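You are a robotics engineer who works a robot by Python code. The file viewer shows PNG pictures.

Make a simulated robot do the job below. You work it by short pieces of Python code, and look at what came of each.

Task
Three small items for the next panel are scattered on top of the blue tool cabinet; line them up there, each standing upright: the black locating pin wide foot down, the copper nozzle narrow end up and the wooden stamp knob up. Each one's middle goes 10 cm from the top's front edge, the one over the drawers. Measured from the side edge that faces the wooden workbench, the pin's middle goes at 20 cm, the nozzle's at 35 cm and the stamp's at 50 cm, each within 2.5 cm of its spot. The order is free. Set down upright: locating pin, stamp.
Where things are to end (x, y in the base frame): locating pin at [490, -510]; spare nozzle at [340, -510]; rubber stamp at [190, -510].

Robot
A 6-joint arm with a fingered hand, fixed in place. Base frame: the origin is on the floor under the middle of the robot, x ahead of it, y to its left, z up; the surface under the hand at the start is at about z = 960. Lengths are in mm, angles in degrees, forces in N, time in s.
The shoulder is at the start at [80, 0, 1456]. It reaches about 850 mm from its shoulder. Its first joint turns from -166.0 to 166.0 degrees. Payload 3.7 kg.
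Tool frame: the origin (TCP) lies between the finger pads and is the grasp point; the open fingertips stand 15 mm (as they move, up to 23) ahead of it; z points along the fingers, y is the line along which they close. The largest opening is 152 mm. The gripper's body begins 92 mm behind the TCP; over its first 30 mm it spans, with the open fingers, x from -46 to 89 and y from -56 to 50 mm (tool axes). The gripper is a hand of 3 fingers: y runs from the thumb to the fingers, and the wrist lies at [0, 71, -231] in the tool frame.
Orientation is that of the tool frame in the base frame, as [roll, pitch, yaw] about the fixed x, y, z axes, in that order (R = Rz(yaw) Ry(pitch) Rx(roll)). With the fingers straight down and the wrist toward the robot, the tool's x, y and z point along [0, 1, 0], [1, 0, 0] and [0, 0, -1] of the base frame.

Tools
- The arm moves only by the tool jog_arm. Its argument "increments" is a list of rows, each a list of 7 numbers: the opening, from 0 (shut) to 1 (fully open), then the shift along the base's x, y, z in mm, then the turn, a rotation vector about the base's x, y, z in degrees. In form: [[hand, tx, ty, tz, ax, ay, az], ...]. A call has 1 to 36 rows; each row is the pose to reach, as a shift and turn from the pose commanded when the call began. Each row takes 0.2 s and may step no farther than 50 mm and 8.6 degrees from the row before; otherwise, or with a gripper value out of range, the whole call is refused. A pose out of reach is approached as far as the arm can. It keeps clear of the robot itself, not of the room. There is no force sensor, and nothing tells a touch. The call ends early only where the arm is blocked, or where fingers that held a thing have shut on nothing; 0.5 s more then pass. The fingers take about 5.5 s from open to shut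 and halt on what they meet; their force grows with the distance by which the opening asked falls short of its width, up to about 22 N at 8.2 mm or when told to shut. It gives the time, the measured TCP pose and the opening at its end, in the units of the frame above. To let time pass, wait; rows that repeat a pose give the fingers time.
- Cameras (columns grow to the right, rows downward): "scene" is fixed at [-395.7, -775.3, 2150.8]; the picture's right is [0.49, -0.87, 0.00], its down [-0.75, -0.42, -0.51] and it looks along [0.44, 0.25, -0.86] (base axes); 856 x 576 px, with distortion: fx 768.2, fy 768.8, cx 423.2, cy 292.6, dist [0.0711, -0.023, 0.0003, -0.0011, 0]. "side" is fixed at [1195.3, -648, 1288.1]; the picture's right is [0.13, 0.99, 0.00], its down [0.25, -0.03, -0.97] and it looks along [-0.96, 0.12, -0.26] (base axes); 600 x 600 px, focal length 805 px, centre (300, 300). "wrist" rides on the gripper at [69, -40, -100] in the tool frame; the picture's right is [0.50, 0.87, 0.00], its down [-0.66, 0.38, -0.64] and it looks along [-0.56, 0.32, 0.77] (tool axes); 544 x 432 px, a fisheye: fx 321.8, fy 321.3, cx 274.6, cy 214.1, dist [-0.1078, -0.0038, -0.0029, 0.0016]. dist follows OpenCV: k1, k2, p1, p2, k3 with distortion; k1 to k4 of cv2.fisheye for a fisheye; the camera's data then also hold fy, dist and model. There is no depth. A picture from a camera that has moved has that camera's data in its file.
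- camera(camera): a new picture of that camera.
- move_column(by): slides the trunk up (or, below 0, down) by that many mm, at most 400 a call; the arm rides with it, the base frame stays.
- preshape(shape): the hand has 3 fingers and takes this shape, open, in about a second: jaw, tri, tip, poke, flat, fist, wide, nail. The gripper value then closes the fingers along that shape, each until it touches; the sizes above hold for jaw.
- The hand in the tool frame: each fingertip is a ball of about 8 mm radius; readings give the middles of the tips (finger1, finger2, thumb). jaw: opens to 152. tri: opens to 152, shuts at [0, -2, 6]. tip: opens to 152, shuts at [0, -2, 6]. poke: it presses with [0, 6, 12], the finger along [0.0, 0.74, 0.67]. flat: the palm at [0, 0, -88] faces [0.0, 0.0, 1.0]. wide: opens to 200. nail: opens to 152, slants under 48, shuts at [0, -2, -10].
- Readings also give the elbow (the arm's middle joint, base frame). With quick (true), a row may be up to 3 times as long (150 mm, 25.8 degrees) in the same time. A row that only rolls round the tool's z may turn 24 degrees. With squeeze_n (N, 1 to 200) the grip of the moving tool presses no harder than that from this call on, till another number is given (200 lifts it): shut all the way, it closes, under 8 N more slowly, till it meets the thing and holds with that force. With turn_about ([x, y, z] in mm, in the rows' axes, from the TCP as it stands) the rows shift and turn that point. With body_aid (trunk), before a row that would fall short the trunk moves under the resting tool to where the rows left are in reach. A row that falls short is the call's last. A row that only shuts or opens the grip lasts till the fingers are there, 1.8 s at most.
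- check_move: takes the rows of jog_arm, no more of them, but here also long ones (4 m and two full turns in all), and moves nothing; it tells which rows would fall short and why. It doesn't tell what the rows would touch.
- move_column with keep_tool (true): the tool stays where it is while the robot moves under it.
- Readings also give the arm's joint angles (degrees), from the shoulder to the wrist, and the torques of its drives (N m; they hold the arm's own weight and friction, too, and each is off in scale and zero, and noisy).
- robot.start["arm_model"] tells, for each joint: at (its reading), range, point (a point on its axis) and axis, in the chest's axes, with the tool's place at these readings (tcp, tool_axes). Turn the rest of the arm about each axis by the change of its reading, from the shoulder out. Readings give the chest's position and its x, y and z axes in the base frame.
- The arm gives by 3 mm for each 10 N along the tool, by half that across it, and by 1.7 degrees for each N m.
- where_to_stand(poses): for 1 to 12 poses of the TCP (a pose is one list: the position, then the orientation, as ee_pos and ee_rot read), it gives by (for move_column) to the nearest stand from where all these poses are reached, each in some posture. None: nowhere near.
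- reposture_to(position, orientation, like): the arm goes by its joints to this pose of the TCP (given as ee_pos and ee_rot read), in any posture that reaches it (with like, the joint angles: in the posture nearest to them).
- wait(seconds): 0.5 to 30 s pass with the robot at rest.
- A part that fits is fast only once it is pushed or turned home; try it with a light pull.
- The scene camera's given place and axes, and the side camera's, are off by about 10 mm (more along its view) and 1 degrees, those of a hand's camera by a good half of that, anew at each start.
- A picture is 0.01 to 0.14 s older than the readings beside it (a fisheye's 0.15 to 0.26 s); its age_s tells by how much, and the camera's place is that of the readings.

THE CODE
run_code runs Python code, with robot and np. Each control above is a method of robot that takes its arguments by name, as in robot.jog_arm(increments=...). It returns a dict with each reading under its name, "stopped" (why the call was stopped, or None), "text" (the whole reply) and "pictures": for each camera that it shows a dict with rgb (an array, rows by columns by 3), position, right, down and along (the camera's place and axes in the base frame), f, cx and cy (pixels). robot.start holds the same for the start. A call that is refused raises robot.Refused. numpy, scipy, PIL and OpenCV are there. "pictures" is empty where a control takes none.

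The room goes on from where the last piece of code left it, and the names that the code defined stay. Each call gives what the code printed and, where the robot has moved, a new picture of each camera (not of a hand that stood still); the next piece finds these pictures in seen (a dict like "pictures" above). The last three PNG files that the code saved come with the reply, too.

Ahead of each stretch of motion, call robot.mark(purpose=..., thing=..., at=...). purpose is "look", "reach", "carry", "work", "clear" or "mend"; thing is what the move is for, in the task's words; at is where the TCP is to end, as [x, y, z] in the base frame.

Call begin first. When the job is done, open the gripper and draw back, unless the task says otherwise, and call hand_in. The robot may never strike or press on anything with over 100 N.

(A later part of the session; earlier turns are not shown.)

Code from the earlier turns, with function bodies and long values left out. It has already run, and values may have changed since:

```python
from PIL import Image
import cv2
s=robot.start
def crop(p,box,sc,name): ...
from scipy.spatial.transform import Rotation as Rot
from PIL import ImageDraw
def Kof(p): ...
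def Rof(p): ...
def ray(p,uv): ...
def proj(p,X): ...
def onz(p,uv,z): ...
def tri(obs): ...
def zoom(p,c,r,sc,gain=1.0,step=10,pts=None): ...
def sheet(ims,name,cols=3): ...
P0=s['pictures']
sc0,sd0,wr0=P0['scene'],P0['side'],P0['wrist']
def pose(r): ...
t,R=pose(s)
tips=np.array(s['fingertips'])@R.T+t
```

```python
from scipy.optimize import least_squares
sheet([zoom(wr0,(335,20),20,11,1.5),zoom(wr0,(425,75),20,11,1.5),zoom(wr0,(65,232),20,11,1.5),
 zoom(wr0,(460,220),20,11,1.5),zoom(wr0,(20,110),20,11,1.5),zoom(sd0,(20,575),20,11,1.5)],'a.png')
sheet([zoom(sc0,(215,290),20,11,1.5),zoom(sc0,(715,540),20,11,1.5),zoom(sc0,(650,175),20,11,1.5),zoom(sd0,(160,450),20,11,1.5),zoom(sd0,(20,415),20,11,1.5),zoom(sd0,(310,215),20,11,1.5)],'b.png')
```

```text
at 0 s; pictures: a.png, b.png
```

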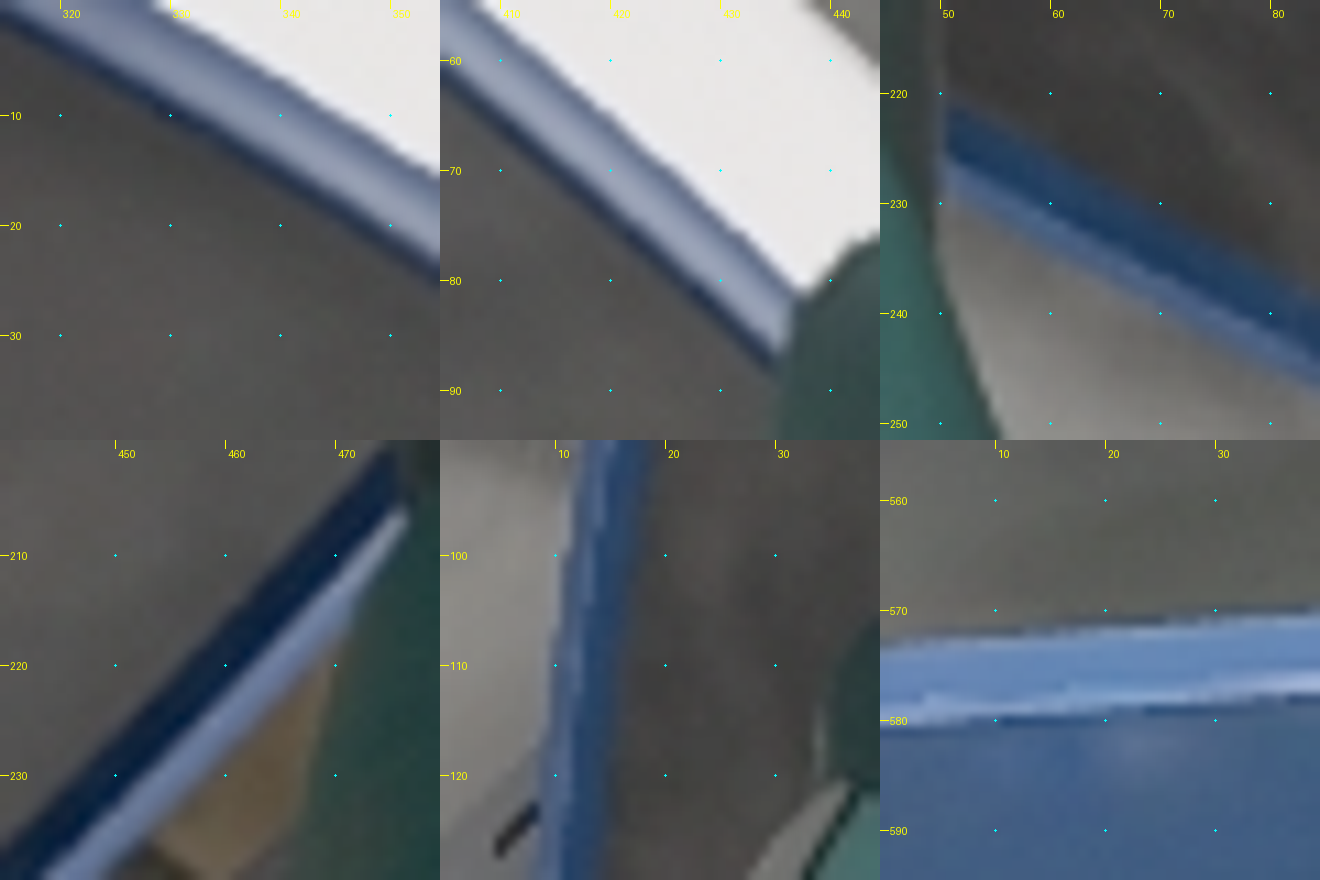

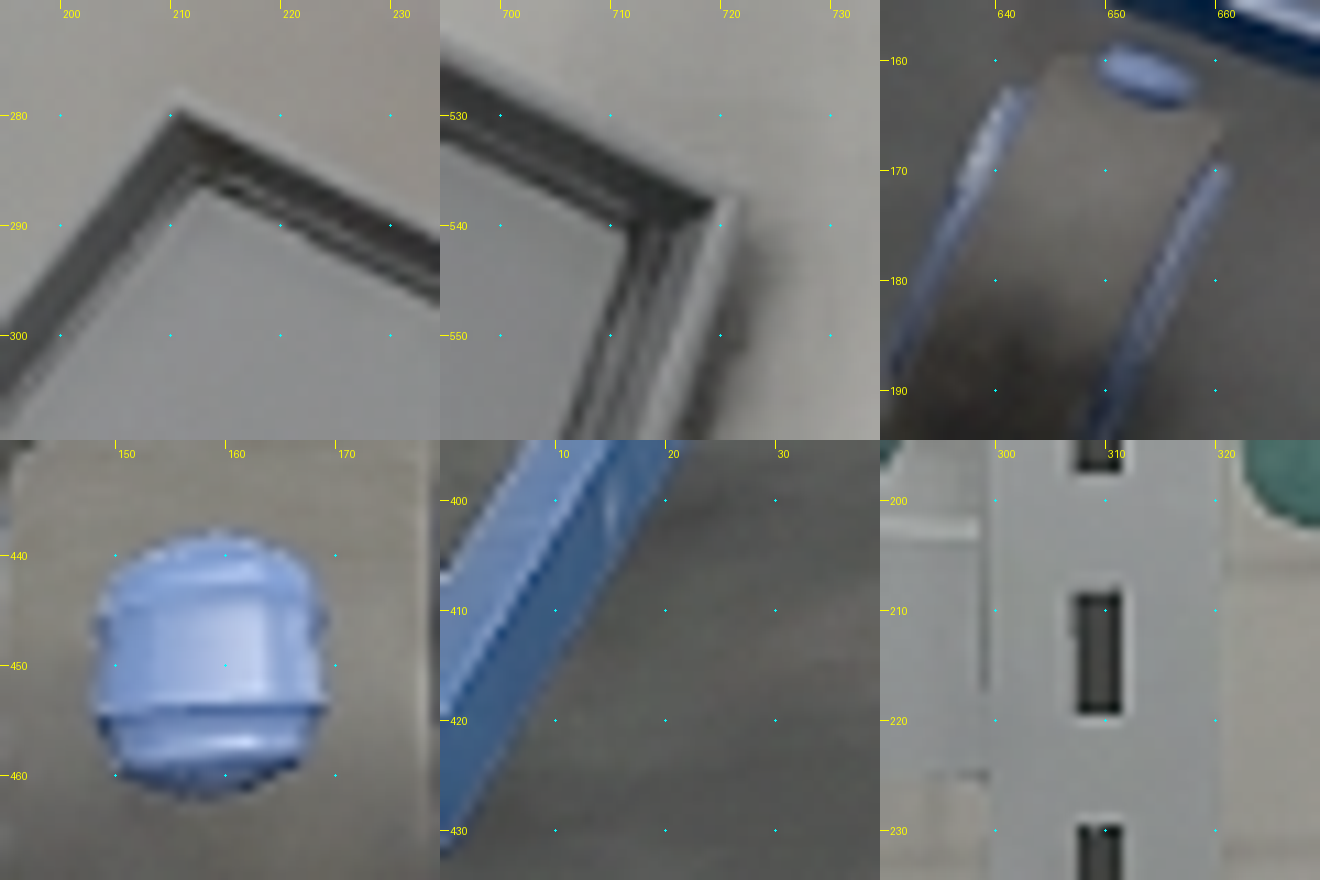

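```python
def corr(p,e):
    q=dict(p); Rc=Rof(p)
    U,_,Vt=np.linalg.svd(Rc);Rc=U@Vt
    q['position']=np.array(p['position'],float)+Rc.T@e[:3]
    R2=Rot.from_rotvec(np.radians(e[3:6])).as_matrix().T@Rc
    q['right'],q['down'],q['along']=R2
    return q
V0=dict(scene=np.zeros(6),side=np.zeros(6),wrist=np.zeros(6),
 cab=np.array([0,685,-865,-415,970.,0]),zm=np.array([960.]),
 pin=np.array([219,-654,55,14.]),noz=np.array([73,-515,70.]),st=np.array([431,-554,62.,76,19]),tipz=np.array([0.]))
def cabp(V,i,j,z=None):
    c=V['cab'];p=np.array([c[i]-345,c[2+j]+640]);a=np.radians(c[5])
    return np.array([345+np.cos(a)*p[0]-np.sin(a)*p[1],-640+np.sin(a)*p[0]+np.cos(a)*p[1],c[4] if z is None else z])
def ob(n,k): return lambda V: np.array([V[n][0],V[n][1],V['zm'][0]+(V[n][k] if k else 0)])
def fix(X): return lambda V: np.array(X)
nomtips=np.array([[72.7,42,6],[-72.7,42,6],[0,-84,6]])
tips=nomtips@R.T+t
OBS=[]
def add(cam,p,f,uv,sg=0.7): OBS.append((cam,p,f,np.array(uv,float),sg))
for X,a,b,c in zip(tips,[(477.3,142.3),(557.8,175.2),(482,214.5)],[(420,208),(277.5,212),(330.3,194.3)],[(452,92),(266,309),(78,97.5)]):
    add('scene',sc0,fix(X),a,1);add('side',sd0,fix(X),b,1.2);add('wrist',wr0,fix(X),c,3)
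add('scene',sc0,ob('st',2),(546,206.3));add('side',sd0,ob('st',2),(302.3,361.5),1);add('wrist',wr0,ob('st',2),(316.3,174),1)
add('side',sd0,ob('st',3),(302,346))
add('scene',sc0,ob('st',4),(543,220.5),1);add('side',sd0,ob('st',4),(302.7,402.7));add('wrist',wr0,ob('st',4),(311.3,151))
add('scene',sc0,ob('pin',2),(549.2,322),.5);add('side',sd0,ob('pin',2),(200.6,314.7));add('wrist',wr0,ob('pin',2),(89.7,163.5),1.2)
add('scene',sc0,ob('pin',3),(545.9,333.2));add('side',sd0,ob('pin',3),(201.7,348.3));add('wrist',wr0,ob('pin',3),(106.5,143.5),1.5)
add('side',sd0,ob('pin',0),(202,357.2));add('scene',sc0,ob('pin',0),(545,337.2))
add('scene',sc0,ob('noz',2),(428.9,359.6),.5);add('side',sd0,ob('noz',2),(297.3,271.3),.5)
add('scene',sc0,ob('noz',0),(429,377.2));add('side',sd0,ob('noz',0),(297.8,317.5));add('wrist',wr0,ob('noz',0),(53.5,11.5),1.5)
add('scene',sc0,lambda V:cabp(V,1,0),(745.4,186.7));add('wrist',wr0,lambda V:cabp(V,1,0),(331.5,331.8))
add('side',sd0,lambda V:cabp(V,0,0),(63.3,315.5));add('side',sd0,lambda V:cabp(V,0,1),(360.5,303.7));add('side',sd0,lambda V:cabp(V,1,1),(533.8,533.2))
add('side',sd0,lambda V:cabp(V,0,0,V['zm'][0]),(63.6,321.8));add('side',sd0,lambda V:cabp(V,0,1,V['zm'][0]),(360.2,309.8));add('wrist',wr0,lambda V:cabp(V,1,0,V['zm'][0]),(330.5,328))
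E=dict(back=((0,0),(1,0)),front=((0,1),(1,1)),x0=((0,0),(0,1)),x1=((1,0),(1,1)))
LN=[('scene',sc0,'back',(614.8,487.5)),('scene',sc0,'back',(622.8,465)),('scene',sc0,'front',(369.3,361.8)),('scene',sc0,'front',(387,335)),('scene',sc0,'x1',(725,178.7)),('scene',sc0,'x1',(579,123.7)),
('side',sd0,'x1',(10,572.3)),('side',sd0,'back',(10,402.5)),
('wrist',wr0,'back',(307,326.2)),('wrist',wr0,'back',(240,306.7)),('wrist',wr0,'back',(60,231)),('wrist',wr0,'x1',(362,309.7)),('wrist',wr0,'x1',(460,222)),('wrist',wr0,'front',(330,8)),('wrist',wr0,'front',(420,72.7)),('wrist',wr0,'x0',(12.5,110)),('wrist',wr0,'x0',(23,50))]
def pack(V): return np.concatenate([V[k] for k in V0])
def unpack(x):
    V={};i=0
    for k in V0: V[k]=x[i:i+len(V0[k])];i+=len(V0[k])
    return V
def res(x,show=False):
    V=unpack(x);r=[];cache={}
    def C(cam,p):
        if id(p) not in cache: cache[id(p)]=corr(p,V[cam])
        return cache[id(p)]
    for cam,p,f,uv,sg in OBS:
        e=proj(C(cam,p),f(V))[0]-uv; r+=list(e/sg)
        if show: print(cam,uv,e.round(1))
    for cam,p,e,uv in LN:
        o,d=ray(C(cam,p),uv);a=cabp(V,*E[e][0]);b=cabp(V,*E[e][1]);n=np.cross(a-o,b-o);n/=np.linalg.norm(n)
        r.append(n@d*p['f']/0.7)
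        if show: print(cam,e,round(r[-1]*.7,1))
    r+=list(V['scene']/[8,8,15,.8,.8,.8])+list(V['side']/[8,8,15,.8,.8,.8])+list(V['wrist']/[5,5,8,.5,.5,.5])+[(V['zm'][0]-960)/5,V['tipz'][0]]
    return np.array(r)
def fit(show=True):
    global V,sol
    sol=least_squares(res,pack(V0),loss='soft_l1',f_scale=2,diff_step=None);V=unpack(sol.x)
    sd=unpack(np.sqrt(np.diag(np.linalg.inv(sol.jac.T@sol.jac))))
    res(sol.x,show)
    for k in V: print(k,V[k].round(2),'+-',sd[k].round(1))
np.set_printoptions(suppress=True,linewidth=160)
fit()
```

```text
scene [477.3 142.3] [0.1 0.1]
side [420. 208.] [-0.1  0.5]
wrist [452.  92.] [2.5 1.8]
scene [557.8 175.2] [-0.2  0.2]
side [277.5 212. ] [0.4 0.4]
wrist [266. 309.] [-1.  -2.7]
scene [482.  214.5] [ 0.1 -0.5]
side [330.3 194.3] [0.1 0.4]
wrist [78.  97.5] [-4.   2.1]
scene [546.  206.3] [0.3 0. ]
side [302.3 361.5] [-0.3 -0.3]
wrist [316.3 174. ] [ 0.2 -0.5]
side [302. 346.] [-0.1  0. ]
scene [543.  220.5] [ 0.3 -0. ]
side [302.7 402.7] [-0.3 -0.1]
wrist [311.3 151. ] [ 0.3 -0.4]
scene [549.2 322. ] [-0.1 -0.1]
side [200.6 314.7] [-0.2  0. ]
wrist [ 89.7 163.5] [0.1 0.1]
scene [545.9 333.2] [-0.1  0.5]
side [201.7 348.3] [ 0.1 -0.1]
wrist [106.5 143.5] [-0.4  0.5]
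side [202.  357.2] [0.1 0.3]
scene [545.  337.2] [-0.  -0.3]
scene [428.9 359.6] [-0.1  0. ]
side [297.3 271.3] [-0.1 -0. ]
scene [429.  377.2] [ 0.1 -0.1]
side [297.8 317.5] [-0.1  0.4]
wrist [53.5 11.5] [-0.1 -0.6]
scene [745.4 186.7] [-0.2 -0.1]
wrist [331.5 331.8] [-0.2  0.2]
side [ 63.3 315.5] [-0.2 -0.1]
side [360.5 303.7] [ 0.1 -0.1]
side [533.8 533.2] [ 0.2 -0.1]
side [ 63.6 321.8] [ 0.  -0.3]
side [360.2 309.8] [ 0.3 -0.3]
wrist [330.5 328. ] [0.4 0.1]
scene back 0.4
scene back -0.9
scene front -0.2
scene front 0.3
scene x1 0.3
scene x1 -0.2
side x1 0.1
side back 0.2
wrist back 0.2
wrist back -0.0
wrist back 0.1
wrist x1 0.2
wrist x1 -0.0
wrist front -0.2
wrist front -0.4
wrist x0 1.0
wrist x0 -1.1
scene [-0.2   0.69 -6.79 -0.59 -0.44  0.75] +- [5.  5.1 7.8 0.2 0.2 0.2]
side [-1.03  0.6  13.09  0.18 -0.65  0.34] +- [3.7 1.8 5.4 0.1 0.2 0.1]
wrist [ 4.13  4.36 13.27  0.19  0.18  0.17] +- [1.2 0.9 1.1 0.1 0.2 0.2]
cab [  20.63  680.39 -859.47 -419.28  968.91    0.14] +- [3.  2.6 2.3 0.9 1.5 0.2]
zm [959.62] +- [1.6]
pin [ 214.83 -659.56   55.81   12.26] +- [1.5 1.4 1.  1. ]
noz [  52.38 -520.02   70.11] +- [2.1 1.5 1. ]
st [ 424.46 -558.04   61.59   77.58   17.4 ] +- [1.2 0.8 1.1 1.1 1. ]
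tipz [0.] +- [1.]
at 0 s; pictures: none, as the robot has not moved
```

```python
SC=corr(sc0,V['scene']);SD=corr(sd0,V['side'])
def xy_meet(r1,r2):
    (o1,d1),(o2,d2)=r1,r2
    a=np.linalg.solve(np.array([d1[:2],-d2[:2]]).T,(o2-o1)[:2]);return o1+a[0]*d1,o2+a[1]*d2
print('front post',xy_meet(ray(SC,(210.5,277.5)),ray(SD,(320.5,215))))
print('back post',xy_meet(ray(SC,(722,537)),ray(SD,(57,215))))
am=s['arm_model']
def fk(q,chest=np.array([0,0,1456.])):
    T=np.eye(4);pts=[]
    for i in range(7):
        ax=np.array(am['axis'][i]);p=np.array(am['point'][i]);pts.append((T@np.r_[p,1])[:3]+chest)
        if not ax.any(): continue
        Rr=Rot.from_rotvec(ax/np.linalg.norm(ax)*np.radians(q[i]-am['at'][i])).as_matrix()
        M=np.eye(4);M[:3,:3]=Rr;M[:3,3]=p-Rr@p;T=T@M
    return (T@np.r_[am['tcp'],1])[:3]+chest,T[:3,:3]@np.array(am['tool_axes']).T,np.array(pts)
def Rdown(yaw): return Rot.from_euler('xyz',[180,0,yaw],degrees=True).as_matrix()
def ik(p,Rt,q0=am['at']):
    def f(q):
        a,b,_=fk(q);return np.r_[a-p,200*Rot.from_matrix(b@Rt.T).as_rotvec(),q[2]]
    r=least_squares(f,np.array(q0,float));return r.x,r.cost
for yaw in (60,75,90,105,120,150):
    print('yaw',yaw)
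    for p in ([424,-558,1100],[424,-558,1022],[190,-510,1022],[190,-510,1090],[52,-520,1005],[190,-510,1125],[340,-510,1005],[215,-660,1000],[215,-660,1080],[490,-510,1000],[490,-510,1120]):
        q,c=ik(np.array(p),Rdown(yaw),[56,77,0,40,-36,-90,-66]);print('  ',p,q.round(0),round(c,1))
```

```text
front post (array([-196.49734261, -450.28153229, 1596.78464333]), array([-196.49734261, -450.28153229, 1072.57381019]))
back post (array([-192.63489954, -895.23550808, 1590.29634613]), array([-192.63489954, -895.23550808, 1084.91621345]))
yaw 60
   [424, -558, 1100] [  56.   74.   -0.   13.  -18. -106.  -27.] 3077.1
   [424, -558, 1022] [ 56.  67.   0.  13. -17. -97. -25.] 4094.1
   [190, -510, 1022] [  73.   64.   -0.   16.  -27. -109.  -45.] 0.0
   [190, -510, 1090] [  73.   58.    0.   43.  -33. -128.  -57.] 0.0
   [52, -520, 1005] [  87.   54.    0.   33.  -34. -108.  -61.] 0.0
   [190, -510, 1125] [  73.   59.   -0.   48.  -36. -133.  -62.] 0.0
   [340, -510, 1005] [  60.   64.   -0.   13.  -19. -104.  -30.] 830.3
   [215, -660, 1000] [ 75.  65.   0.  13. -27. -87. -41.] 4840.0
   [215, -660, 1080] [ 74.  72.  -0.  13. -27. -96. -44.] 3515.3
   [490, -510, 1000] [ 49.  65.   0.  13. -13. -96. -18.] 4632.4
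   [490, -510, 1120] [  49.   76.   -0.   13.  -14. -110.  -21.] 3021.2
yaw 75
   [424, -558, 1100] [  55.   74.   -0.   13.  -25. -102.  -41.] 2610.0
   [424, -558, 1022] [ 55.  67.   0.  13. -25. -94. -38.] 3576.5
   [190, -510, 1022] [  71.   54.    0.   38.  -35. -112.  -64.] 0.0
   [190, -510, 1090] [  71.   54.   -0.   52.  -40. -123.  -74.] 0.0
   [52, -520, 1005] [  86.   48.    0.   46.  -39. -105.  -77.] 0.0
   [190, -510, 1125] [  71.   56.   -0.   56.  -43. -128.  -78.] 0.0
   [340, -510, 1005] [  58.   64.   -0.   13.  -27. -100.  -42.] 585.5
   [215, -660, 1000] [ 74.  65.  -0.  13. -33. -82. -52.] 4053.5
   [215, -660, 1080] [ 74.  71.   0.  13. -33. -90. -56.] 2816.0
   [490, -510, 1000] [ 48.  65.   0.  13. -21. -93. -31.] 4186.3
   [490, -510, 1120] [  48.   76.   -0.   13.  -22. -106.  -35.] 2636.4
yaw 90
   [424, -558, 1100] [ 54.  73.   0.  13. -32. -97. -54.] 2044.6
   [424, -558, 1022] [ 54.  66.  -0.  13. -31. -88. -50.] 2936.7
   [190, -510, 1022] [  71.   48.    0.   49.  -40. -108.  -80.] 0.0
   [190, -510, 1090] [  71.   50.    0.   60.  -43. -118.  -89.] 0.0
   [52, -520, 1005] [  85.   43.    0.   56.  -41. -100.  -92.] 0.0
   [190, -510, 1125] [  71.   52.   -0.   64.  -45. -122.  -93.] 0.0
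   [340, -510, 1005] [ 57.  64.  -0.  13. -33. -95. -54.] 331.5
   [215, -660, 1000] [ 73.  64.  -0.  13. -38. -75. -63.] 3224.7
   [215, -660, 1080] [ 73.  71.   0.  13. -38. -84. -68.] 2100.1
   [490, -510, 1000] [ 47.  65.  -0.  13. -28. -89. -43.] 3577.8
   [490, -510, 1120] [  47.   75.   -0.   13.  -29. -101.  -49.] 2124.9
yaw 105
   [424, -558, 1100] [ 53.  73.   0.  13. -37. -90. -66.] 1458.2
   [424, -558, 1022] [ 53.  66.  -0.  13. -36. -82. -61.] 2251.7
   [190, -510, 1022] [  70.   43.   -0.   59.  -41. -102.  -94.] 0.0
   [190, -510, 1090] [  70.   46.   -0.   68.  -43. -111. -103.] 0.0
   [52, -520, 1005] [  85.   39.   -0.   64.  -39.  -93. -106.] 0.0
   [190, -510, 1125] [  70.   48.    0.   71.  -45. -115. -107.] 0.0
   [340, -510, 1005] [ 56.  63.   0.  13. -37. -88. -66.] 124.2
   [215, -660, 1000] [ 73.  64.   0.  13. -41. -68. -74.] 2431.7
   [215, -660, 1080] [ 73.  71.   0.  13. -40. -77. -80.] 1442.4
   [490, -510, 1000] [ 46.  64.   0.  13. -34. -83. -55.] 2879.9
   [490, -510, 1120] [ 46.  75.  -0.  13. -35. -95. -62.] 1561.4
yaw 120
   [424, -558, 1100] [ 52.  73.  -0.  13. -39. -83. -78.] 923.4
   [424, -558, 1022] [ 53.  66.  -0.  13. -40. -75. -73.] 1596.3
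   [190, -510, 1022] [  70.   39.    0.   67.  -39.  -96. -108.] 0.0
   [190, -510, 1090] [  70.   43.    0.   75.  -41. -105. -116.] 0.0
   [52, -520, 1005] [  86.   35.   -0.   71.  -35.  -87. -120.] 0.0
   [190, -510, 1125] [  70.   45.    0.   78.  -42. -109. -120.] 0.0
   [340, -510, 1005] [ 56.  63.   0.  13. -40. -81. -78.] 11.3
   [215, -660, 1000] [ 73.  63.   0.  13. -43. -61. -86.] 1737.4
   [215, -660, 1080] [ 73.  70.   0.  13. -41. -69. -92.] 899.2
   [490, -510, 1000] [ 46.  64.  -0.  13. -39. -76. -66.] 2170.1
   [490, -510, 1120] [ 45.  75.   0.  13. -38. -89. -74.] 1022.0
yaw 150
   [424, -558, 1100] [  53.   72.    0.   13.  -39.  -68. -103.] 205.4
   [424, -558, 1022] [ 53.  65.   0.  13. -41. -60. -97.] 597.1
   [190, -510, 1022] [  72.   33.   -0.   78.  -29.  -83. -136.] 0.0
   [190, -510, 1090] [  72.   37.    0.   86.  -29.  -94. -142.] 0.0
   [52, -520, 1005] [  89.   30.   -0.   80.  -20.  -75. -150.] 0.0
   [190, -510, 1125] [  72.   40.   -0.   89.  -29.  -99. -144.] 0.0
   [340, -510, 1005] [  57.   47.   -0.   48.  -36.  -77. -114.] 0.0
   [215, -660, 1000] [  75.   63.    0.   13.  -38.  -44. -114.] 782.7
   [215, -660, 1080] [  74.   70.    0.   13.  -34.  -54. -121.] 245.7
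   [490, -510, 1000] [ 46.  63.  -0.  13. -43. -61. -89.] 976.6
   [490, -510, 1120] [ 45.  74.  -0.  13. -40. -74. -99.] 248.1
at 0 s; pictures: none, as the robot has not moved
```

```python
PTS=[[424,-558,1100],[424,-558,1022],[190,-510,1022],[190,-510,1090],[52,-520,1005],[190,-510,1125],[340,-510,1005],[215,-660,1000],[215,-660,1080],[490,-510,1000],[490,-510,1120]]
for dz in (0,-50,-100,-150):
  for yaw in (135,150,165,180,195,210):
    out=[]
    for p in PTS:
        q,c=ik(np.array(p)-[0,0,dz],Rdown(yaw),[56,57,0,60,-20,-70,-yaw+30]);out.append((q[3],q[5],q[6],c))
    o=np.array(out);print(dz,yaw,'elbow',o[:,0].round(0),'j6min',o[:,1].min().round(0),'j7',o[:,2].min().round(0),o[:,2].max().round(0),'cost',o[:,3].max().round(0))
```

```text
0 135 elbow [13. 13. 73. 81. 76. 84. 34. 13. 13. 13. 13.] j6min -103.0 j7 -135.0 -77.0 cost 1518.0
0 150 elbow [13. 13. 78. 86. 80. 89. 48. 13. 13. 13. 13.] j6min -99.0 j7 -150.0 -89.0 cost 977.0
0 165 elbow [13. 13. 82. 90. 82. 92. 56. 13. 13. 13. 13.] j6min -95.0 j7 -167.0 -102.0 cost 574.0
0 180 elbow [13. 13. 84. 92. 83. 95. 61. 13. 13. 13. 13.] j6min -93.0 j7 -184.0 -118.0 cost 401.0
0 195 elbow [29. 13. 85. 92. 82. 95. 64. 13. 13. 13. 31.] j6min -92.0 j7 -200.0 -138.0 cost 375.0
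0 210 elbow [33. 13. 84. 91. 79. 94. 65. 13. 13. 13. 37.] j6min -93.0 j7 -216.0 -163.0 cost 446.0
-50 135 elbow [13. 13. 79. 85. 83. 87. 48. 13. 13. 13. 13.] j6min -109.0 j7 -139.0 -81.0 cost 979.0
-50 150 elbow [13. 13. 84. 90. 87. 91. 57. 13. 13. 13. 13.] j6min -105.0 j7 -153.0 -93.0 cost 545.0
-50 165 elbow [13. 13. 88. 93. 89. 95. 64. 13. 13. 13. 13.] j6min -102.0 j7 -168.0 -107.0 cost 251.0
-50 180 elbow [29. 13. 90. 95. 89. 97. 69. 13. 13. 13. 26.] j6min -100.0 j7 -183.0 -123.0 cost 130.0
-50 195 elbow [38. 13. 91. 96. 88. 97. 72. 13. 13. 13. 38.] j6min -100.0 j7 -198.0 -142.0 cost 115.0
-50 210 elbow [41. 23. 90. 95. 85. 96. 72. 13. 13. 13. 43.] j6min -101.0 j7 -213.0 -165.0 cost 157.0
-100 135 elbow [13. 13. 84. 87. 88. 87. 55. 13. 13. 13. 13.] j6min -114.0 j7 -143.0 -85.0 cost 656.0
-100 150 elbow [13. 13. 89. 92. 91. 92. 64. 13. 13. 13. 13.] j6min -111.0 j7 -156.0 -97.0 cost 307.0
-100 165 elbow [13. 13. 92. 95. 93. 96. 70. 13. 13. 13. 13.] j6min -108.0 j7 -169.0 -111.0 cost 98.0
-100 180 elbow [34. 22. 94. 97. 94. 98. 74. 13. 18. 13. 30.] j6min -107.0 j7 -183.0 -127.0 cost 27.0
-100 195 elbow [42. 34. 95. 98. 93. 98. 77. 13. 23. 26. 40.] j6min -107.0 j7 -196.0 -148.0 cost 20.0
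-100 210 elbow [44. 37. 94. 97. 90. 97. 78. 13. 13. 33. 45.] j6min -107.0 j7 -209.0 -168.0 cost 40.0
-150 135 elbow [13. 13. 86. 87. 91. 87. 60. 13. 13. 13. 13.] j6min -118.0 j7 -147.0 -88.0 cost 478.0
-150 150 elbow [13. 13. 91. 92. 94. 91. 67. 13. 13. 13. 13.] j6min -115.0 j7 -159.0 -101.0 cost 187.0
-150 165 elbow [13. 13. 95. 96. 97. 95. 74. 13. 13. 13. 13.] j6min -114.0 j7 -171.0 -114.0 cost 36.0
-150 180 elbow [34. 32. 97. 98. 97. 97. 78. 13. 23. 21. 27.] j6min -113.0 j7 -182.0 -132.0 cost 1.0
-150 195 elbow [42. 40. 97. 98. 96. 98. 80. 13. 26. 36. 39.] j6min -113.0 j7 -194.0 -152.0 cost 0.0
-150 210 elbow [44. 43. 96. 97. 93. 96. 81. 13. 13. 41. 44.] j6min -113.0 j7 -206.0 -170.0 cost 5.0
at 0 s; pictures: none, as the robot has not moved
```

```python
WR=corr(wr0,V['wrist'])
c=[onz(WR,u,977) for u in [(279,146),(293.5,125),(342,153.5)]];print(np.round(c,1),np.degrees(np.arctan2(*(c[2]-c[1])[1::-1])))
from scipy.interpolate import PchipInterpolator
cmd=dict(p=np.array([342.6,-503.2,1171.9]),R=Rot.from_euler('xyz',s['ee_rot'],degrees=True),o=1.0);last=s
def ease(u): return u*u*(3-2*u)
def Rl(yaw,lean=0,az=None):
    Rr=Rot.from_matrix(Rdown(yaw))
    if lean:
        d=-Rr.as_matrix()[:,1] if az is None else np.array([np.cos(np.radians(az)),np.sin(np.radians(az)),0])
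        Rr=Rot.from_rotvec(np.cross([0,0,-1],d)*np.radians(lean))*Rr
    return Rr
def plan(wps):
    # wps: (row number, position, rotation, opening mm); smooth, starts and ends at rest
    ts=[-1,0];ys=[np.r_[cmd['o'],np.zeros(6)]]*2
    for n,p,Rr,o in wps:
        ts.append(n);ys.append(np.r_[o/152,np.array(p,float)-cmd['p'],np.degrees((Rr*cmd['R'].inv()).as_rotvec())])
    ts.append(ts[-1]+1);ys.append(ys[-1])
    rows=PchipInterpolator(ts,np.array(ys))(np.arange(1,wps[-1][0]+1));rows[:,0]=np.clip(rows[:,0],0,1)
    return rows
def preview(rows,dz=None):
    q=np.array(last['joint angles']);dz=last['chest position'][2]-1456 if dz is None else dz
    d=np.diff(np.vstack([np.zeros(7),rows]),axis=0);print('max step',np.linalg.norm(d[:,1:4],axis=1).max().round(1),np.linalg.norm(d[:,4:],axis=1).max().round(1))
    for r in rows:
        p=cmd['p']+r[1:4];q[3]=max(q[3],30);q,c=ik(p-[0,0,dz],(Rot.from_rotvec(np.radians(r[4:]))*cmd['R']).as_matrix(),q);print(round(r[0]*152),p.round(0),q.round(0),round(c,1))
    print(robot.check_move(increments=rows.tolist())['text'])
def go(rows,**kw):
    global last
    r=robot.jog_arm(increments=np.array(rows).tolist(),**kw);last=r;e=np.array(rows[-1])
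    cmd['o']=e[0]
    if r['stopped'] is None:
        cmd['p']=cmd['p']+e[1:4];cmd['R']=Rot.from_rotvec(np.radians(e[4:]))*cmd['R']
    else:
        cmd['p']=np.array(r['ee_pos']);cmd['R']=Rot.from_euler('xyz',r['ee_rot'],degrees=True)
    print(r['text']);print('stopped',r['stopped'],'cmd',cmd['p'].round(1));return r
rows=plan([(10,[368,-520,1168],Rl(146),100),(18,[424.5,-558,1171],Rl(187),62)])
preview(rows)
for dz in (-100,-110,-120,-149):
  for p,y in (([424.5,-558,1022],187),([190,-510,1022],177),([190,-510,1060],177),([52,-520,1008],160),([52,-520,1065],160),([190,-510,1110],170)):
    q,c=ik(np.array(p)-[0,0,dz],Rdown(y),[56,57,0,60,-20,-70,-y+30]);print(dz,p,y,q.round(0),round(c,1))
```

```text
[[ 393.  -570.5  977. ]
 [ 393.2 -542.8  977. ]
 [ 453.7 -544.1  977. ]] -1.185407398557531
max step 11.7 7.5
151 [ 343. -503. 1172.] [  56.   76.   -0.   20.  -37. -116.  -68.] 0.0
148 [ 344. -504. 1171.] [  56.   74.    0.   25.  -38. -116.  -72.] 0.0
144 [ 346. -505. 1171.] [  56.   72.    0.   30.  -40. -115.  -78.] 0.0
138 [ 348. -507. 1171.] [  55.   69.    0.   35.  -41. -114.  -84.] 0.0
132 [ 351. -508. 1170.] [  55.   67.    0.   40.  -42. -112.  -91.] 0.0
125 [ 354. -510. 1169.] [  55.   65.    0.   44.  -42. -109.  -98.] 0.0
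119 [ 357. -513. 1169.] [  55.   64.    0.   48.  -42. -106. -105.] 0.0
112 [ 360. -515. 1168.] [  55.   62.   -0.   51.  -41. -103. -111.] 0.0
105 [ 364. -517. 1168.] [  55.   61.   -0.   53.  -39. -100. -117.] 0.0
100 [ 368. -520. 1168.] [  55.   61.    0.   55.  -37.  -97. -121.] 0.0
95 [ 373. -524. 1168.] [  55.   60.   -0.   55.  -35.  -94. -126.] 0.0
88 [ 381. -529. 1168.] [  55.   61.   -0.   54.  -33.  -90. -131.] 0.0
82 [ 390. -535. 1169.] [  55.   62.   -0.   52.  -30.  -86. -136.] 0.0
76 [ 400. -542. 1170.] [  55.   63.   -0.   49.  -26.  -82. -140.] 0.0
71 [ 409. -548. 1170.] [  55.   65.   -0.   45.  -23.  -78. -145.] 0.0
66 [ 417. -553. 1171.] [  55.   67.    0.   41.  -21.  -74. -148.] 0.0
63 [ 422. -557. 1171.] [  55.   68.   -0.   38.  -19.  -71. -151.] 0.0
62 [ 424. -558. 1171.] [  55.   69.    0.   37.  -18.  -70. -152.] 0.0
every row is in reach
fingertips at the last pose, as now bent (base frame): [[347.0, -525.0, 1166.0], [492.0, -507.0, 1166.0], [435.0, -641.0, 1166.0]]
-100 [424.5, -558, 1022] 187 [  55.   67.    0.   29.  -20.  -61. -148.] 0.0
-100 [190, -510, 1022] 177 [  76.   37.   -0.   94.  -11.  -93. -167.] 0.0
-100 [190, -510, 1060] 177 [  76.   41.   -0.   96.  -11.  -98. -168.] 0.0
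-100 [52, -520, 1008] 160 [  90.   36.   -0.   93.  -12.  -91. -165.] 0.0
-100 [52, -520, 1065] 160 [  90.   42.    0.   96.  -13. -100. -167.] 0.0
-100 [190, -510, 1110] 170 [  74.   47.    0.   97.  -17. -106. -165.] 0.0
-110 [424.5, -558, 1022] 187 [  55.   67.   -0.   31.  -19.  -63. -149.] 0.0
-110 [190, -510, 1022] 177 [  76.   38.    0.   95.  -11.  -94. -167.] 0.0
-110 [190, -510, 1060] 177 [  76.   42.    0.   97.  -11. -100. -168.] 0.0
-110 [52, -520, 1008] 160 [  90.   37.    0.   94.  -12.  -92. -165.] 0.0
-110 [52, -520, 1065] 160 [  90.   43.    0.   97.  -13. -101. -167.] 0.0
-110 [190, -510, 1110] 170 [  74.   48.    0.   97.  -17. -107. -165.] 0.0
-120 [424.5, -558, 1022] 187 [  55.   68.    0.   33.  -19.  -65. -150.] 0.0
-120 [190, -510, 1022] 177 [  76.   39.   -0.   95.  -11.  -96. -168.] 0.0
-120 [190, -510, 1060] 177 [  76.   43.    0.   97.  -11. -101. -169.] 0.0
-120 [52, -520, 1008] 160 [  90.   38.    0.   95.  -12.  -94. -166.] 0.0
-120 [52, -520, 1065] 160 [  90.   44.   -0.   97.  -13. -102. -168.] 0.0
-120 [190, -510, 1110] 170 [  74.   50.    0.   97.  -17. -108. -165.] 0.0
-149 [424.5, -558, 1022] 187 [  55.   69.    0.   37.  -18.  -70. -152.] 0.0
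-149 [190, -510, 1022] 177 [  76.   42.   -0.   97.  -11. -100. -168.] 0.0
-149 [190, -510, 1060] 177 [  76.   47.    0.   97.  -12. -105. -169.] 0.0
-149 [52, -520, 1008] 160 [  90.   41.   -0.   96.  -13.  -98. -167.] 0.0
-149 [52, -520, 1065] 160 [  90.   47.   -0.   98.  -13. -106. -168.] 0.0
-149 [190, -510, 1110] 170 [  74.   53.   -0.   96.  -17. -112. -166.] 0.0
at 0 s; pictures: scene, wrist, side
```

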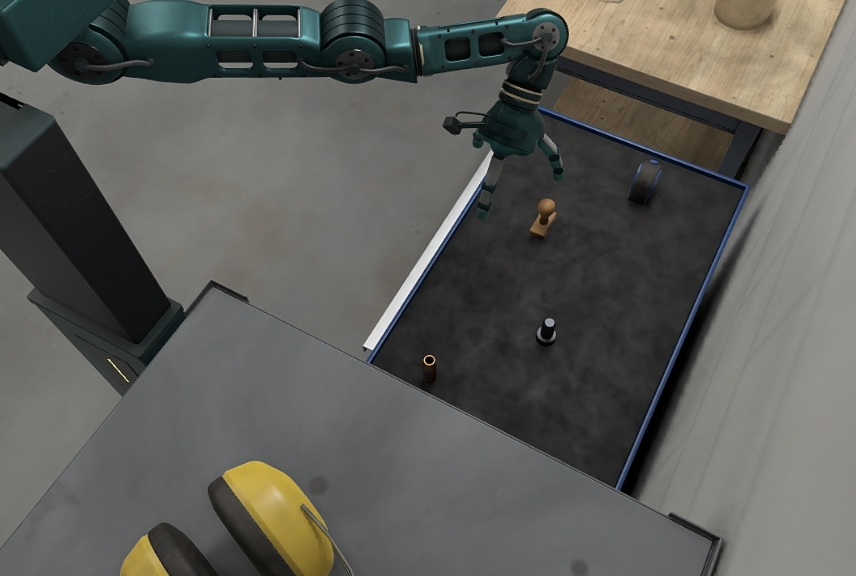

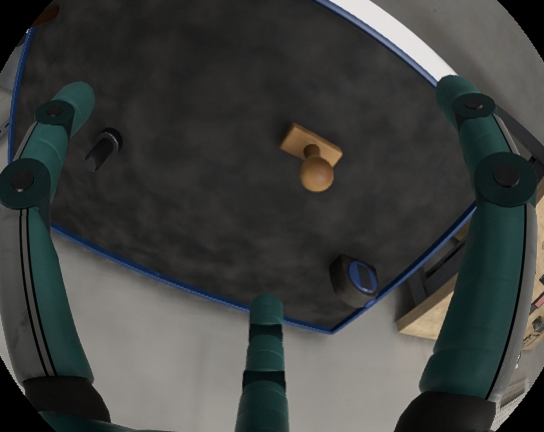

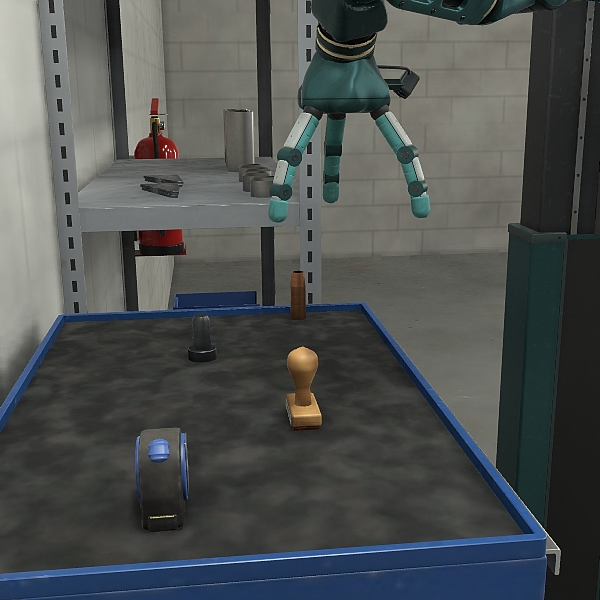

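```python
rows=plan([(10,[372,-523,1170],Rl(146),100),(18,[424.5,-558,1170],Rl(182),62)])
robot.mark(purpose='reach',thing='rubber stamp',at=[424.5,-558,1022])
r1=go(rows)
```

```text
time_s: 4.1
ee_pos: [424.7, -558.0, 1170.5]
ee_rot: [179.9, -0.2, -178.3]
opening: 61.5
shape: jaw
fingertips: [[32.8, 18.7, 6.2], [-32.9, 19.1, 6.3], [0.6, -39.5, 6.3]]
joint angles: [54.8, 70.5, 0.0, 32.7, -22.2, -69.8, -145.1]
joint torques: [0.25, 22.98, -0.85, 6.8, -0.18, 0.3, -0.16]
elbow: [269.8, -274.8, 1376.5]
joints allow a turn about the tool's z of: [10.0, -20.0]
trunk travel left (down, up): [-817.0, 23.0]
chest position: [1.0, 0.7, 1455.9]
chest axes: [[1.0, 0.0, -0.0001], [0.0, 1.0, 0.0002], [0.0001, -0.0002, 1.0]]
stopped None cmd [ 424.5 -558.  1170. ]
at 4 s; pictures: scene, wrist, side
```

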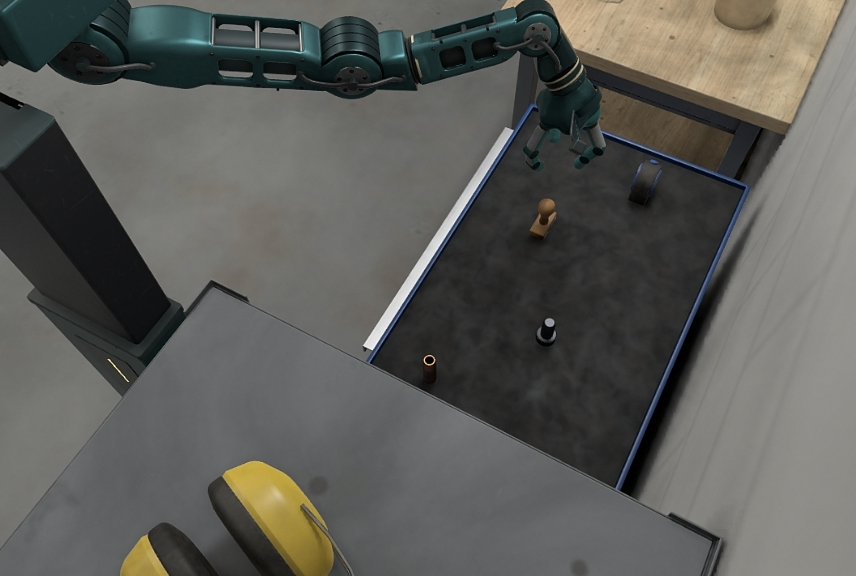

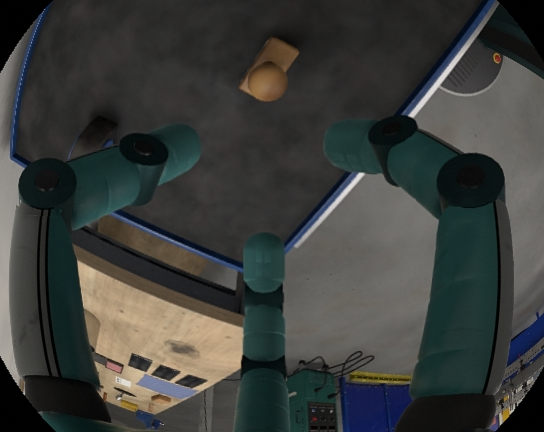

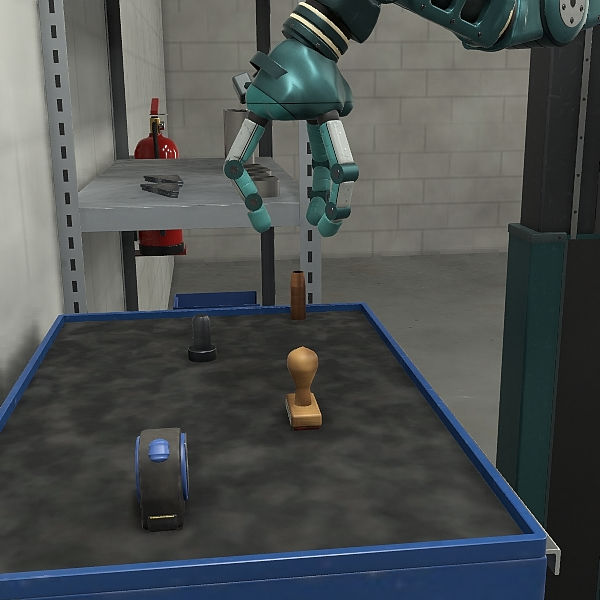

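```python
P1=dict(seen);w=corr(P1['wrist'],V['wrist'])
t1,R1=pose(r1);tp1=np.array(r1['fingertips'])@R1.T+t1
k=proj(w,[ob('st',2)(V),cabp(V,1,0),cabp(V,1,1)]);print(k,proj(w,tp1),proj(SD,tp1),proj(SC,tp1),proj(SC,cabp(V,1,1)))
sheet([zoom(w,(268,72),45,5,1.5,pts=k),zoom(w,(25,155),22,10,1.5,pts=k),zoom(w,(265,195),112,2,1.3,20,pts=proj(w,tp1)),zoom(P1['side'],(295,210),56,4,1.2,pts=proj(SD,tp1)),zoom(P1['scene'],(555,140),45,5,1.5,pts=proj(SC,np.vstack([tp1,cabp(V,1,1)])))],'a.png')
```

```text
[[269.8823825   78.05145644]
 [ 11.67748454 154.74617451]
 [261.4092185  273.70700087]] [[361.24961889 134.88540122]
 [269.08972275 251.25515773]
 [169.88566264 133.64484773]] [[314.57495981 213.46827122]
 [326.73853216 224.2518525 ]
 [259.63347152 220.6205756 ]] [[538.99342357 164.48814025]
 [554.35138095 136.72041348]
 [579.7926885  163.19786196]] [[532.97423354 105.78869668]]
at 4 s; pictures: a.png
```

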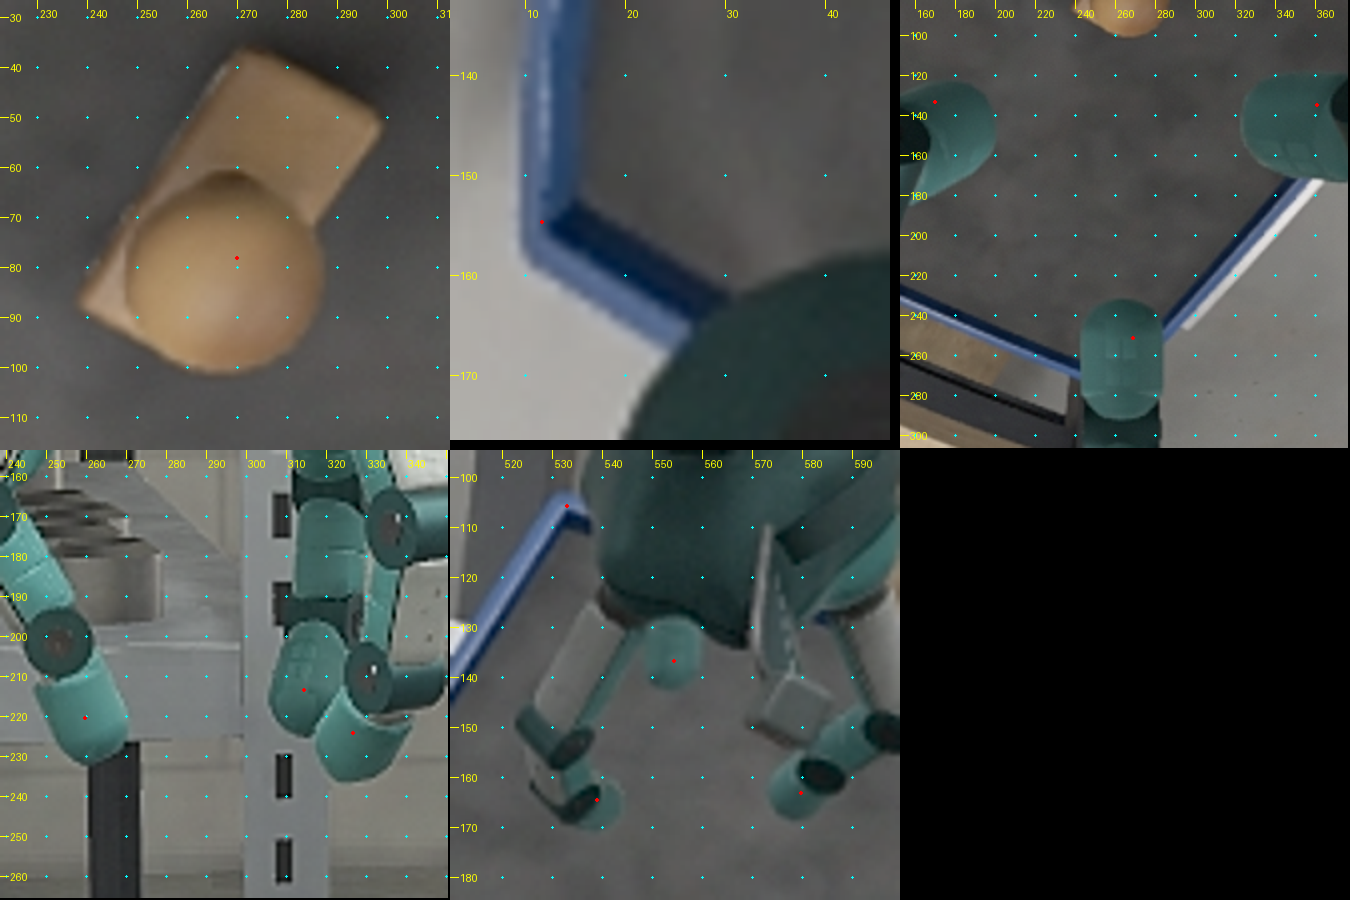

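```python
def tipf(r,i,slant):
    t_,R_=pose(r);rad=r['opening']/2+8;u=np.array([[.866,.5,0],[-.866,.5,0],[0,-1,0]])[i]
    d=np.array([0,0,np.cos(np.radians(slant))])-u*np.sin(np.radians(slant))
    return lambda V: t_+R_@(u*rad+[0,0,6]+d*V['tipz'][0]*4)
OBS[:]=OBS[9:]
for i,(a,b,c) in enumerate(zip([(477.3,142.3),(557.8,175.2),(482,214.5)],[(420,208),(277.5,212),(330.3,194.3)],[(452,92),(266,309),(78,97.5)])):
    f=tipf(s,i,-3);add('scene',sc0,f,a,1);add('side',sd0,f,b,1);add('wrist',wr0,f,c,3)
for i,(a,b,c) in enumerate(zip([(538.7,165),(554,137),(578.5,163.2)],[(314,216),(326.3,227),(260.7,222.8)],[(347,145),(263,252),(177,147)])):
    f=tipf(r1,i,28);add('scene',sc0,f,a,1);add('side',sd0,f,b,1);add('wrist',P1['wrist'],f,c,3)
add('wrist',P1['wrist'],ob('st',2),(267.3,82),1);add('wrist',P1['wrist'],lambda V:cabp(V,1,0),(12.3,155.2),1);add('scene',sc0,lambda V:cabp(V,1,1),(533,106))
LN+= [('wrist',P1['wrist'],'x1',(200,250.5)),('wrist',P1['wrist'],'front',(320,209))]
fit()
```

```text
scene [546.  206.3] [ 0.3 -0.2]
side [302.3 361.5] [-0.1  0. ]
wrist [316.3 174. ] [0.1 0.3]
side [302. 346.] [ 0.1 -0. ]
scene [543.  220.5] [ 0.3 -0.2]
side [302.7 402.7] [-0.1  0.2]
wrist [311.3 151. ] [0.4 0.2]
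scene [549.2 322. ] [-0.1 -0.1]
side [200.6 314.7] [-0.2  0.2]
wrist [ 89.7 163.5] [-0.1  0.5]
scene [545.9 333.2] [-0.1  0.5]
side [201.7 348.3] [ 0.1 -0. ]
wrist [106.5 143.5] [-0.7  0.8]
side [202.  357.2] [0.2 0.3]
scene [545.  337.2] [-0.  -0.3]
scene [428.9 359.6] [-0.2 -0.1]
side [297.3 271.3] [-0.1  0. ]
scene [429.  377.2] [ 0.1 -0.1]
side [297.8 317.5] [-0.1  0.3]
wrist [53.5 11.5] [-0.5 -0.1]
scene [745.4 186.7] [-0.1 -0.2]
wrist [331.5 331.8] [-0.3  0. ]
side [ 63.3 315.5] [-0.3 -0.3]
side [360.5 303.7] [ 0.2 -0.3]
side [533.8 533.2] [0.1 0. ]
side [ 63.6 321.8] [-0.  -0.3]
side [360.2 309.8] [ 0.4 -0.3]
wrist [330.5 328. ] [ 0.2 -0.2]
scene [477.3 142.3] [0.2 0.8]
side [420. 208.] [-1.  2.]
wrist [452.  92.] [-1.7  4.1]
scene [557.8 175.2] [-0.3  0.8]
side [277.5 212. ] [-0.   1.9]
wrist [266. 309.] [-3.7 -2.7]
scene [482.  214.5] [ 0.2 -0.1]
side [330.3 194.3] [-0.4  1.6]
wrist [78.  97.5] [-5.1  5.6]
scene [538.7 165. ] [ 0.4 -0.3]
side [314. 216.] [ 0.1 -1.6]
wrist [347. 145.] [ 8.5 -5.5]
scene [554. 137.] [0.4 0.6]
side [326.3 227. ] [-0.7 -1.9]
wrist [263. 252.] [2.4 0.2]
scene [578.5 163.2] [ 0.  -0.3]
side [260.7 222.8] [ 1.  -1.3]
wrist [177. 147.] [-5.7 -5.6]
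wrist [267.3  82. ] [ 0.9 -1.1]
wrist [ 12.3 155.2] [-0.6  0.5]
scene [533. 106.] [-0.2 -0.1]
scene back 0.3
scene back -1.0
scene front -0.1
scene front 0.4
scene x1 0.2
scene x1 -0.0
side x1 0.0
side back 0.3
wrist back 0.3
wrist back 0.1
wrist back 0.2
wrist x1 0.3
wrist x1 -0.3
wrist front -0.5
wrist front -0.5
wrist x0 0.7
wrist x0 -1.1
wrist x1 0.3
wrist front 0.2
scene [ 0.44  4.44 -9.28 -0.47 -0.5   0.77] +- [4.3 4.2 7.  0.2 0.2 0.2]
side [-0.56  1.43  9.46  0.1  -0.65  0.32] +- [3.1 1.8 4.2 0.1 0.2 0.1]
wrist [ 5.96  1.33 13.75 -0.01  0.07  0.1 ] +- [0.9 1.1 1.4 0.1 0.2 0.2]
cab [  20.53  681.93 -860.11 -418.15  966.64    0.16] +- [2.6 1.7 1.9 0.7 1.5 0.2]
zm [957.02] +- [1.6]
pin [ 214.66 -659.52   55.87   12.21] +- [1.3 1.1 1.  1. ]
noz [  51.72 -519.47   70.23] +- [1.9 1.4 1. ]
st [ 425.57 -557.41   61.96   78.33   17.55] +- [0.6 0.5 1.1 1.1 0.9]
tipz [0.74] +- [0.3]
at 4 s; pictures: none, as the robot has not moved
```

```python
def col(by):
    global last
    z0=last['chest position'][2];r=robot.move_column(by=by);last=r
    cmd['p']=cmd['p']+[0,0,by];print(r['text'],r['stopped'],cmd['p']);return r
r2=col(-147)
```

```text
time_s: 6.4
ee_pos: [423.4, -558.1, 1024.6]
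ee_rot: [180.0, 0.0, -178.0]
opening: 61.5
shape: jaw
fingertips: [[34.0, 19.9, 5.7], [-33.6, 20.0, 6.2], [-0.2, -39.7, 6.4]]
joint angles: [54.9, 70.3, 0.0, 33.5, -22.0, -70.1, -145.6]
joint torques: [0.48, 22.89, -0.7, 6.26, -0.17, 0.28, -0.18]
elbow: [274.0, -273.8, 1226.2]
trunk travel left (down, up): [-670.0, 170.0]
chest position: [-0.9, -0.7, 1308.7]
chest axes: [[1.0, 0.0, 0.0002], [0.0, 1.0, 0.0], [-0.0002, 0.0, 1.0]] None [ 424.5 -558.  1023. ]
at 6 s; pictures: scene, wrist, side
```

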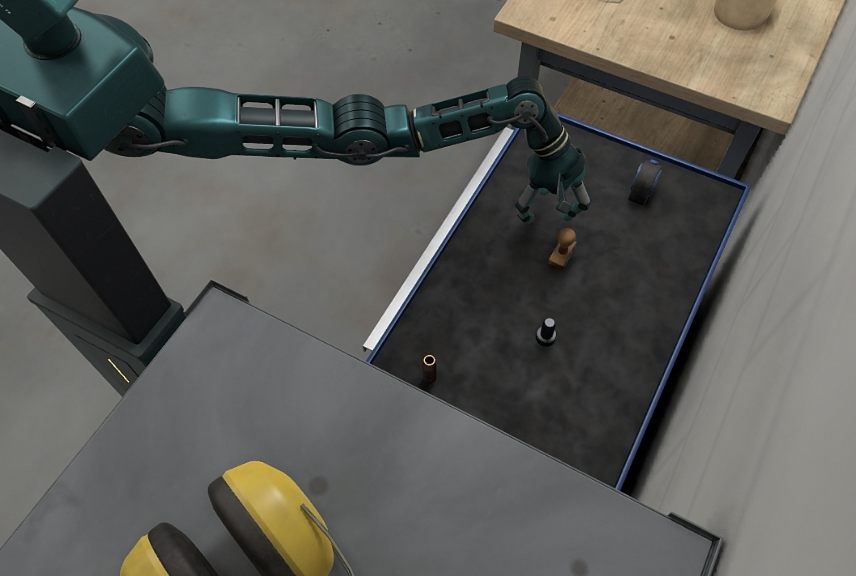

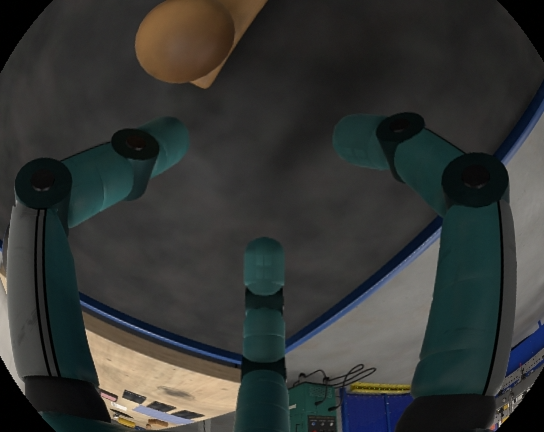

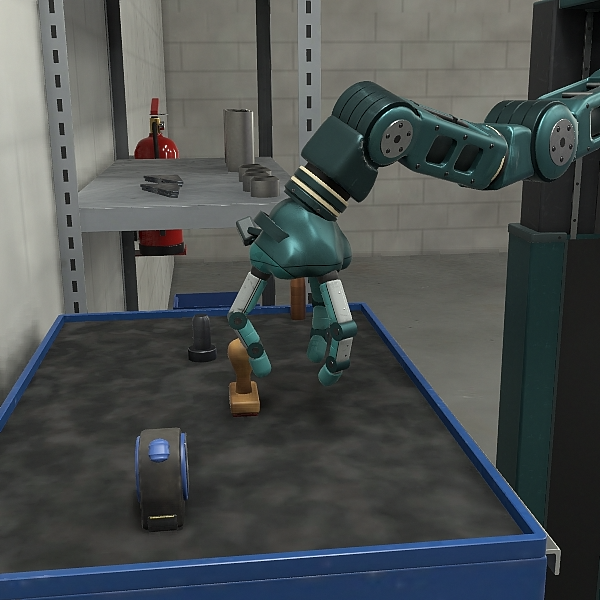

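```python
P2=dict(seen)
P2b={k:robot.camera(camera=k)['pictures'][k] for k in ('scene','side','wrist')}
w=corr(P2b['wrist'],V['wrist'])
t2,R2=pose(r2);tp2=np.array(r2['fingertips'])@R2.T+t2
sheet([zoom(P2['scene'],(562,245),28,8,1.5),zoom(P2b['scene'],(562,245),28,8,1.5),zoom(P2b['side'],(245,377),45,5,1.3,pts=proj(SD,tp2)),zoom(w,(200,70),75,3,1.3,20),zoom(P2b['scene'],(547,332),28,8,1.5,pts=proj(SC,ob('pin',2)(V))),zoom(P2b['scene'],(430,368),28,8,1.5,pts=proj(SC,ob('noz',2)(V)))],'a.png')
```

```text
at 6 s; pictures: a.png
```

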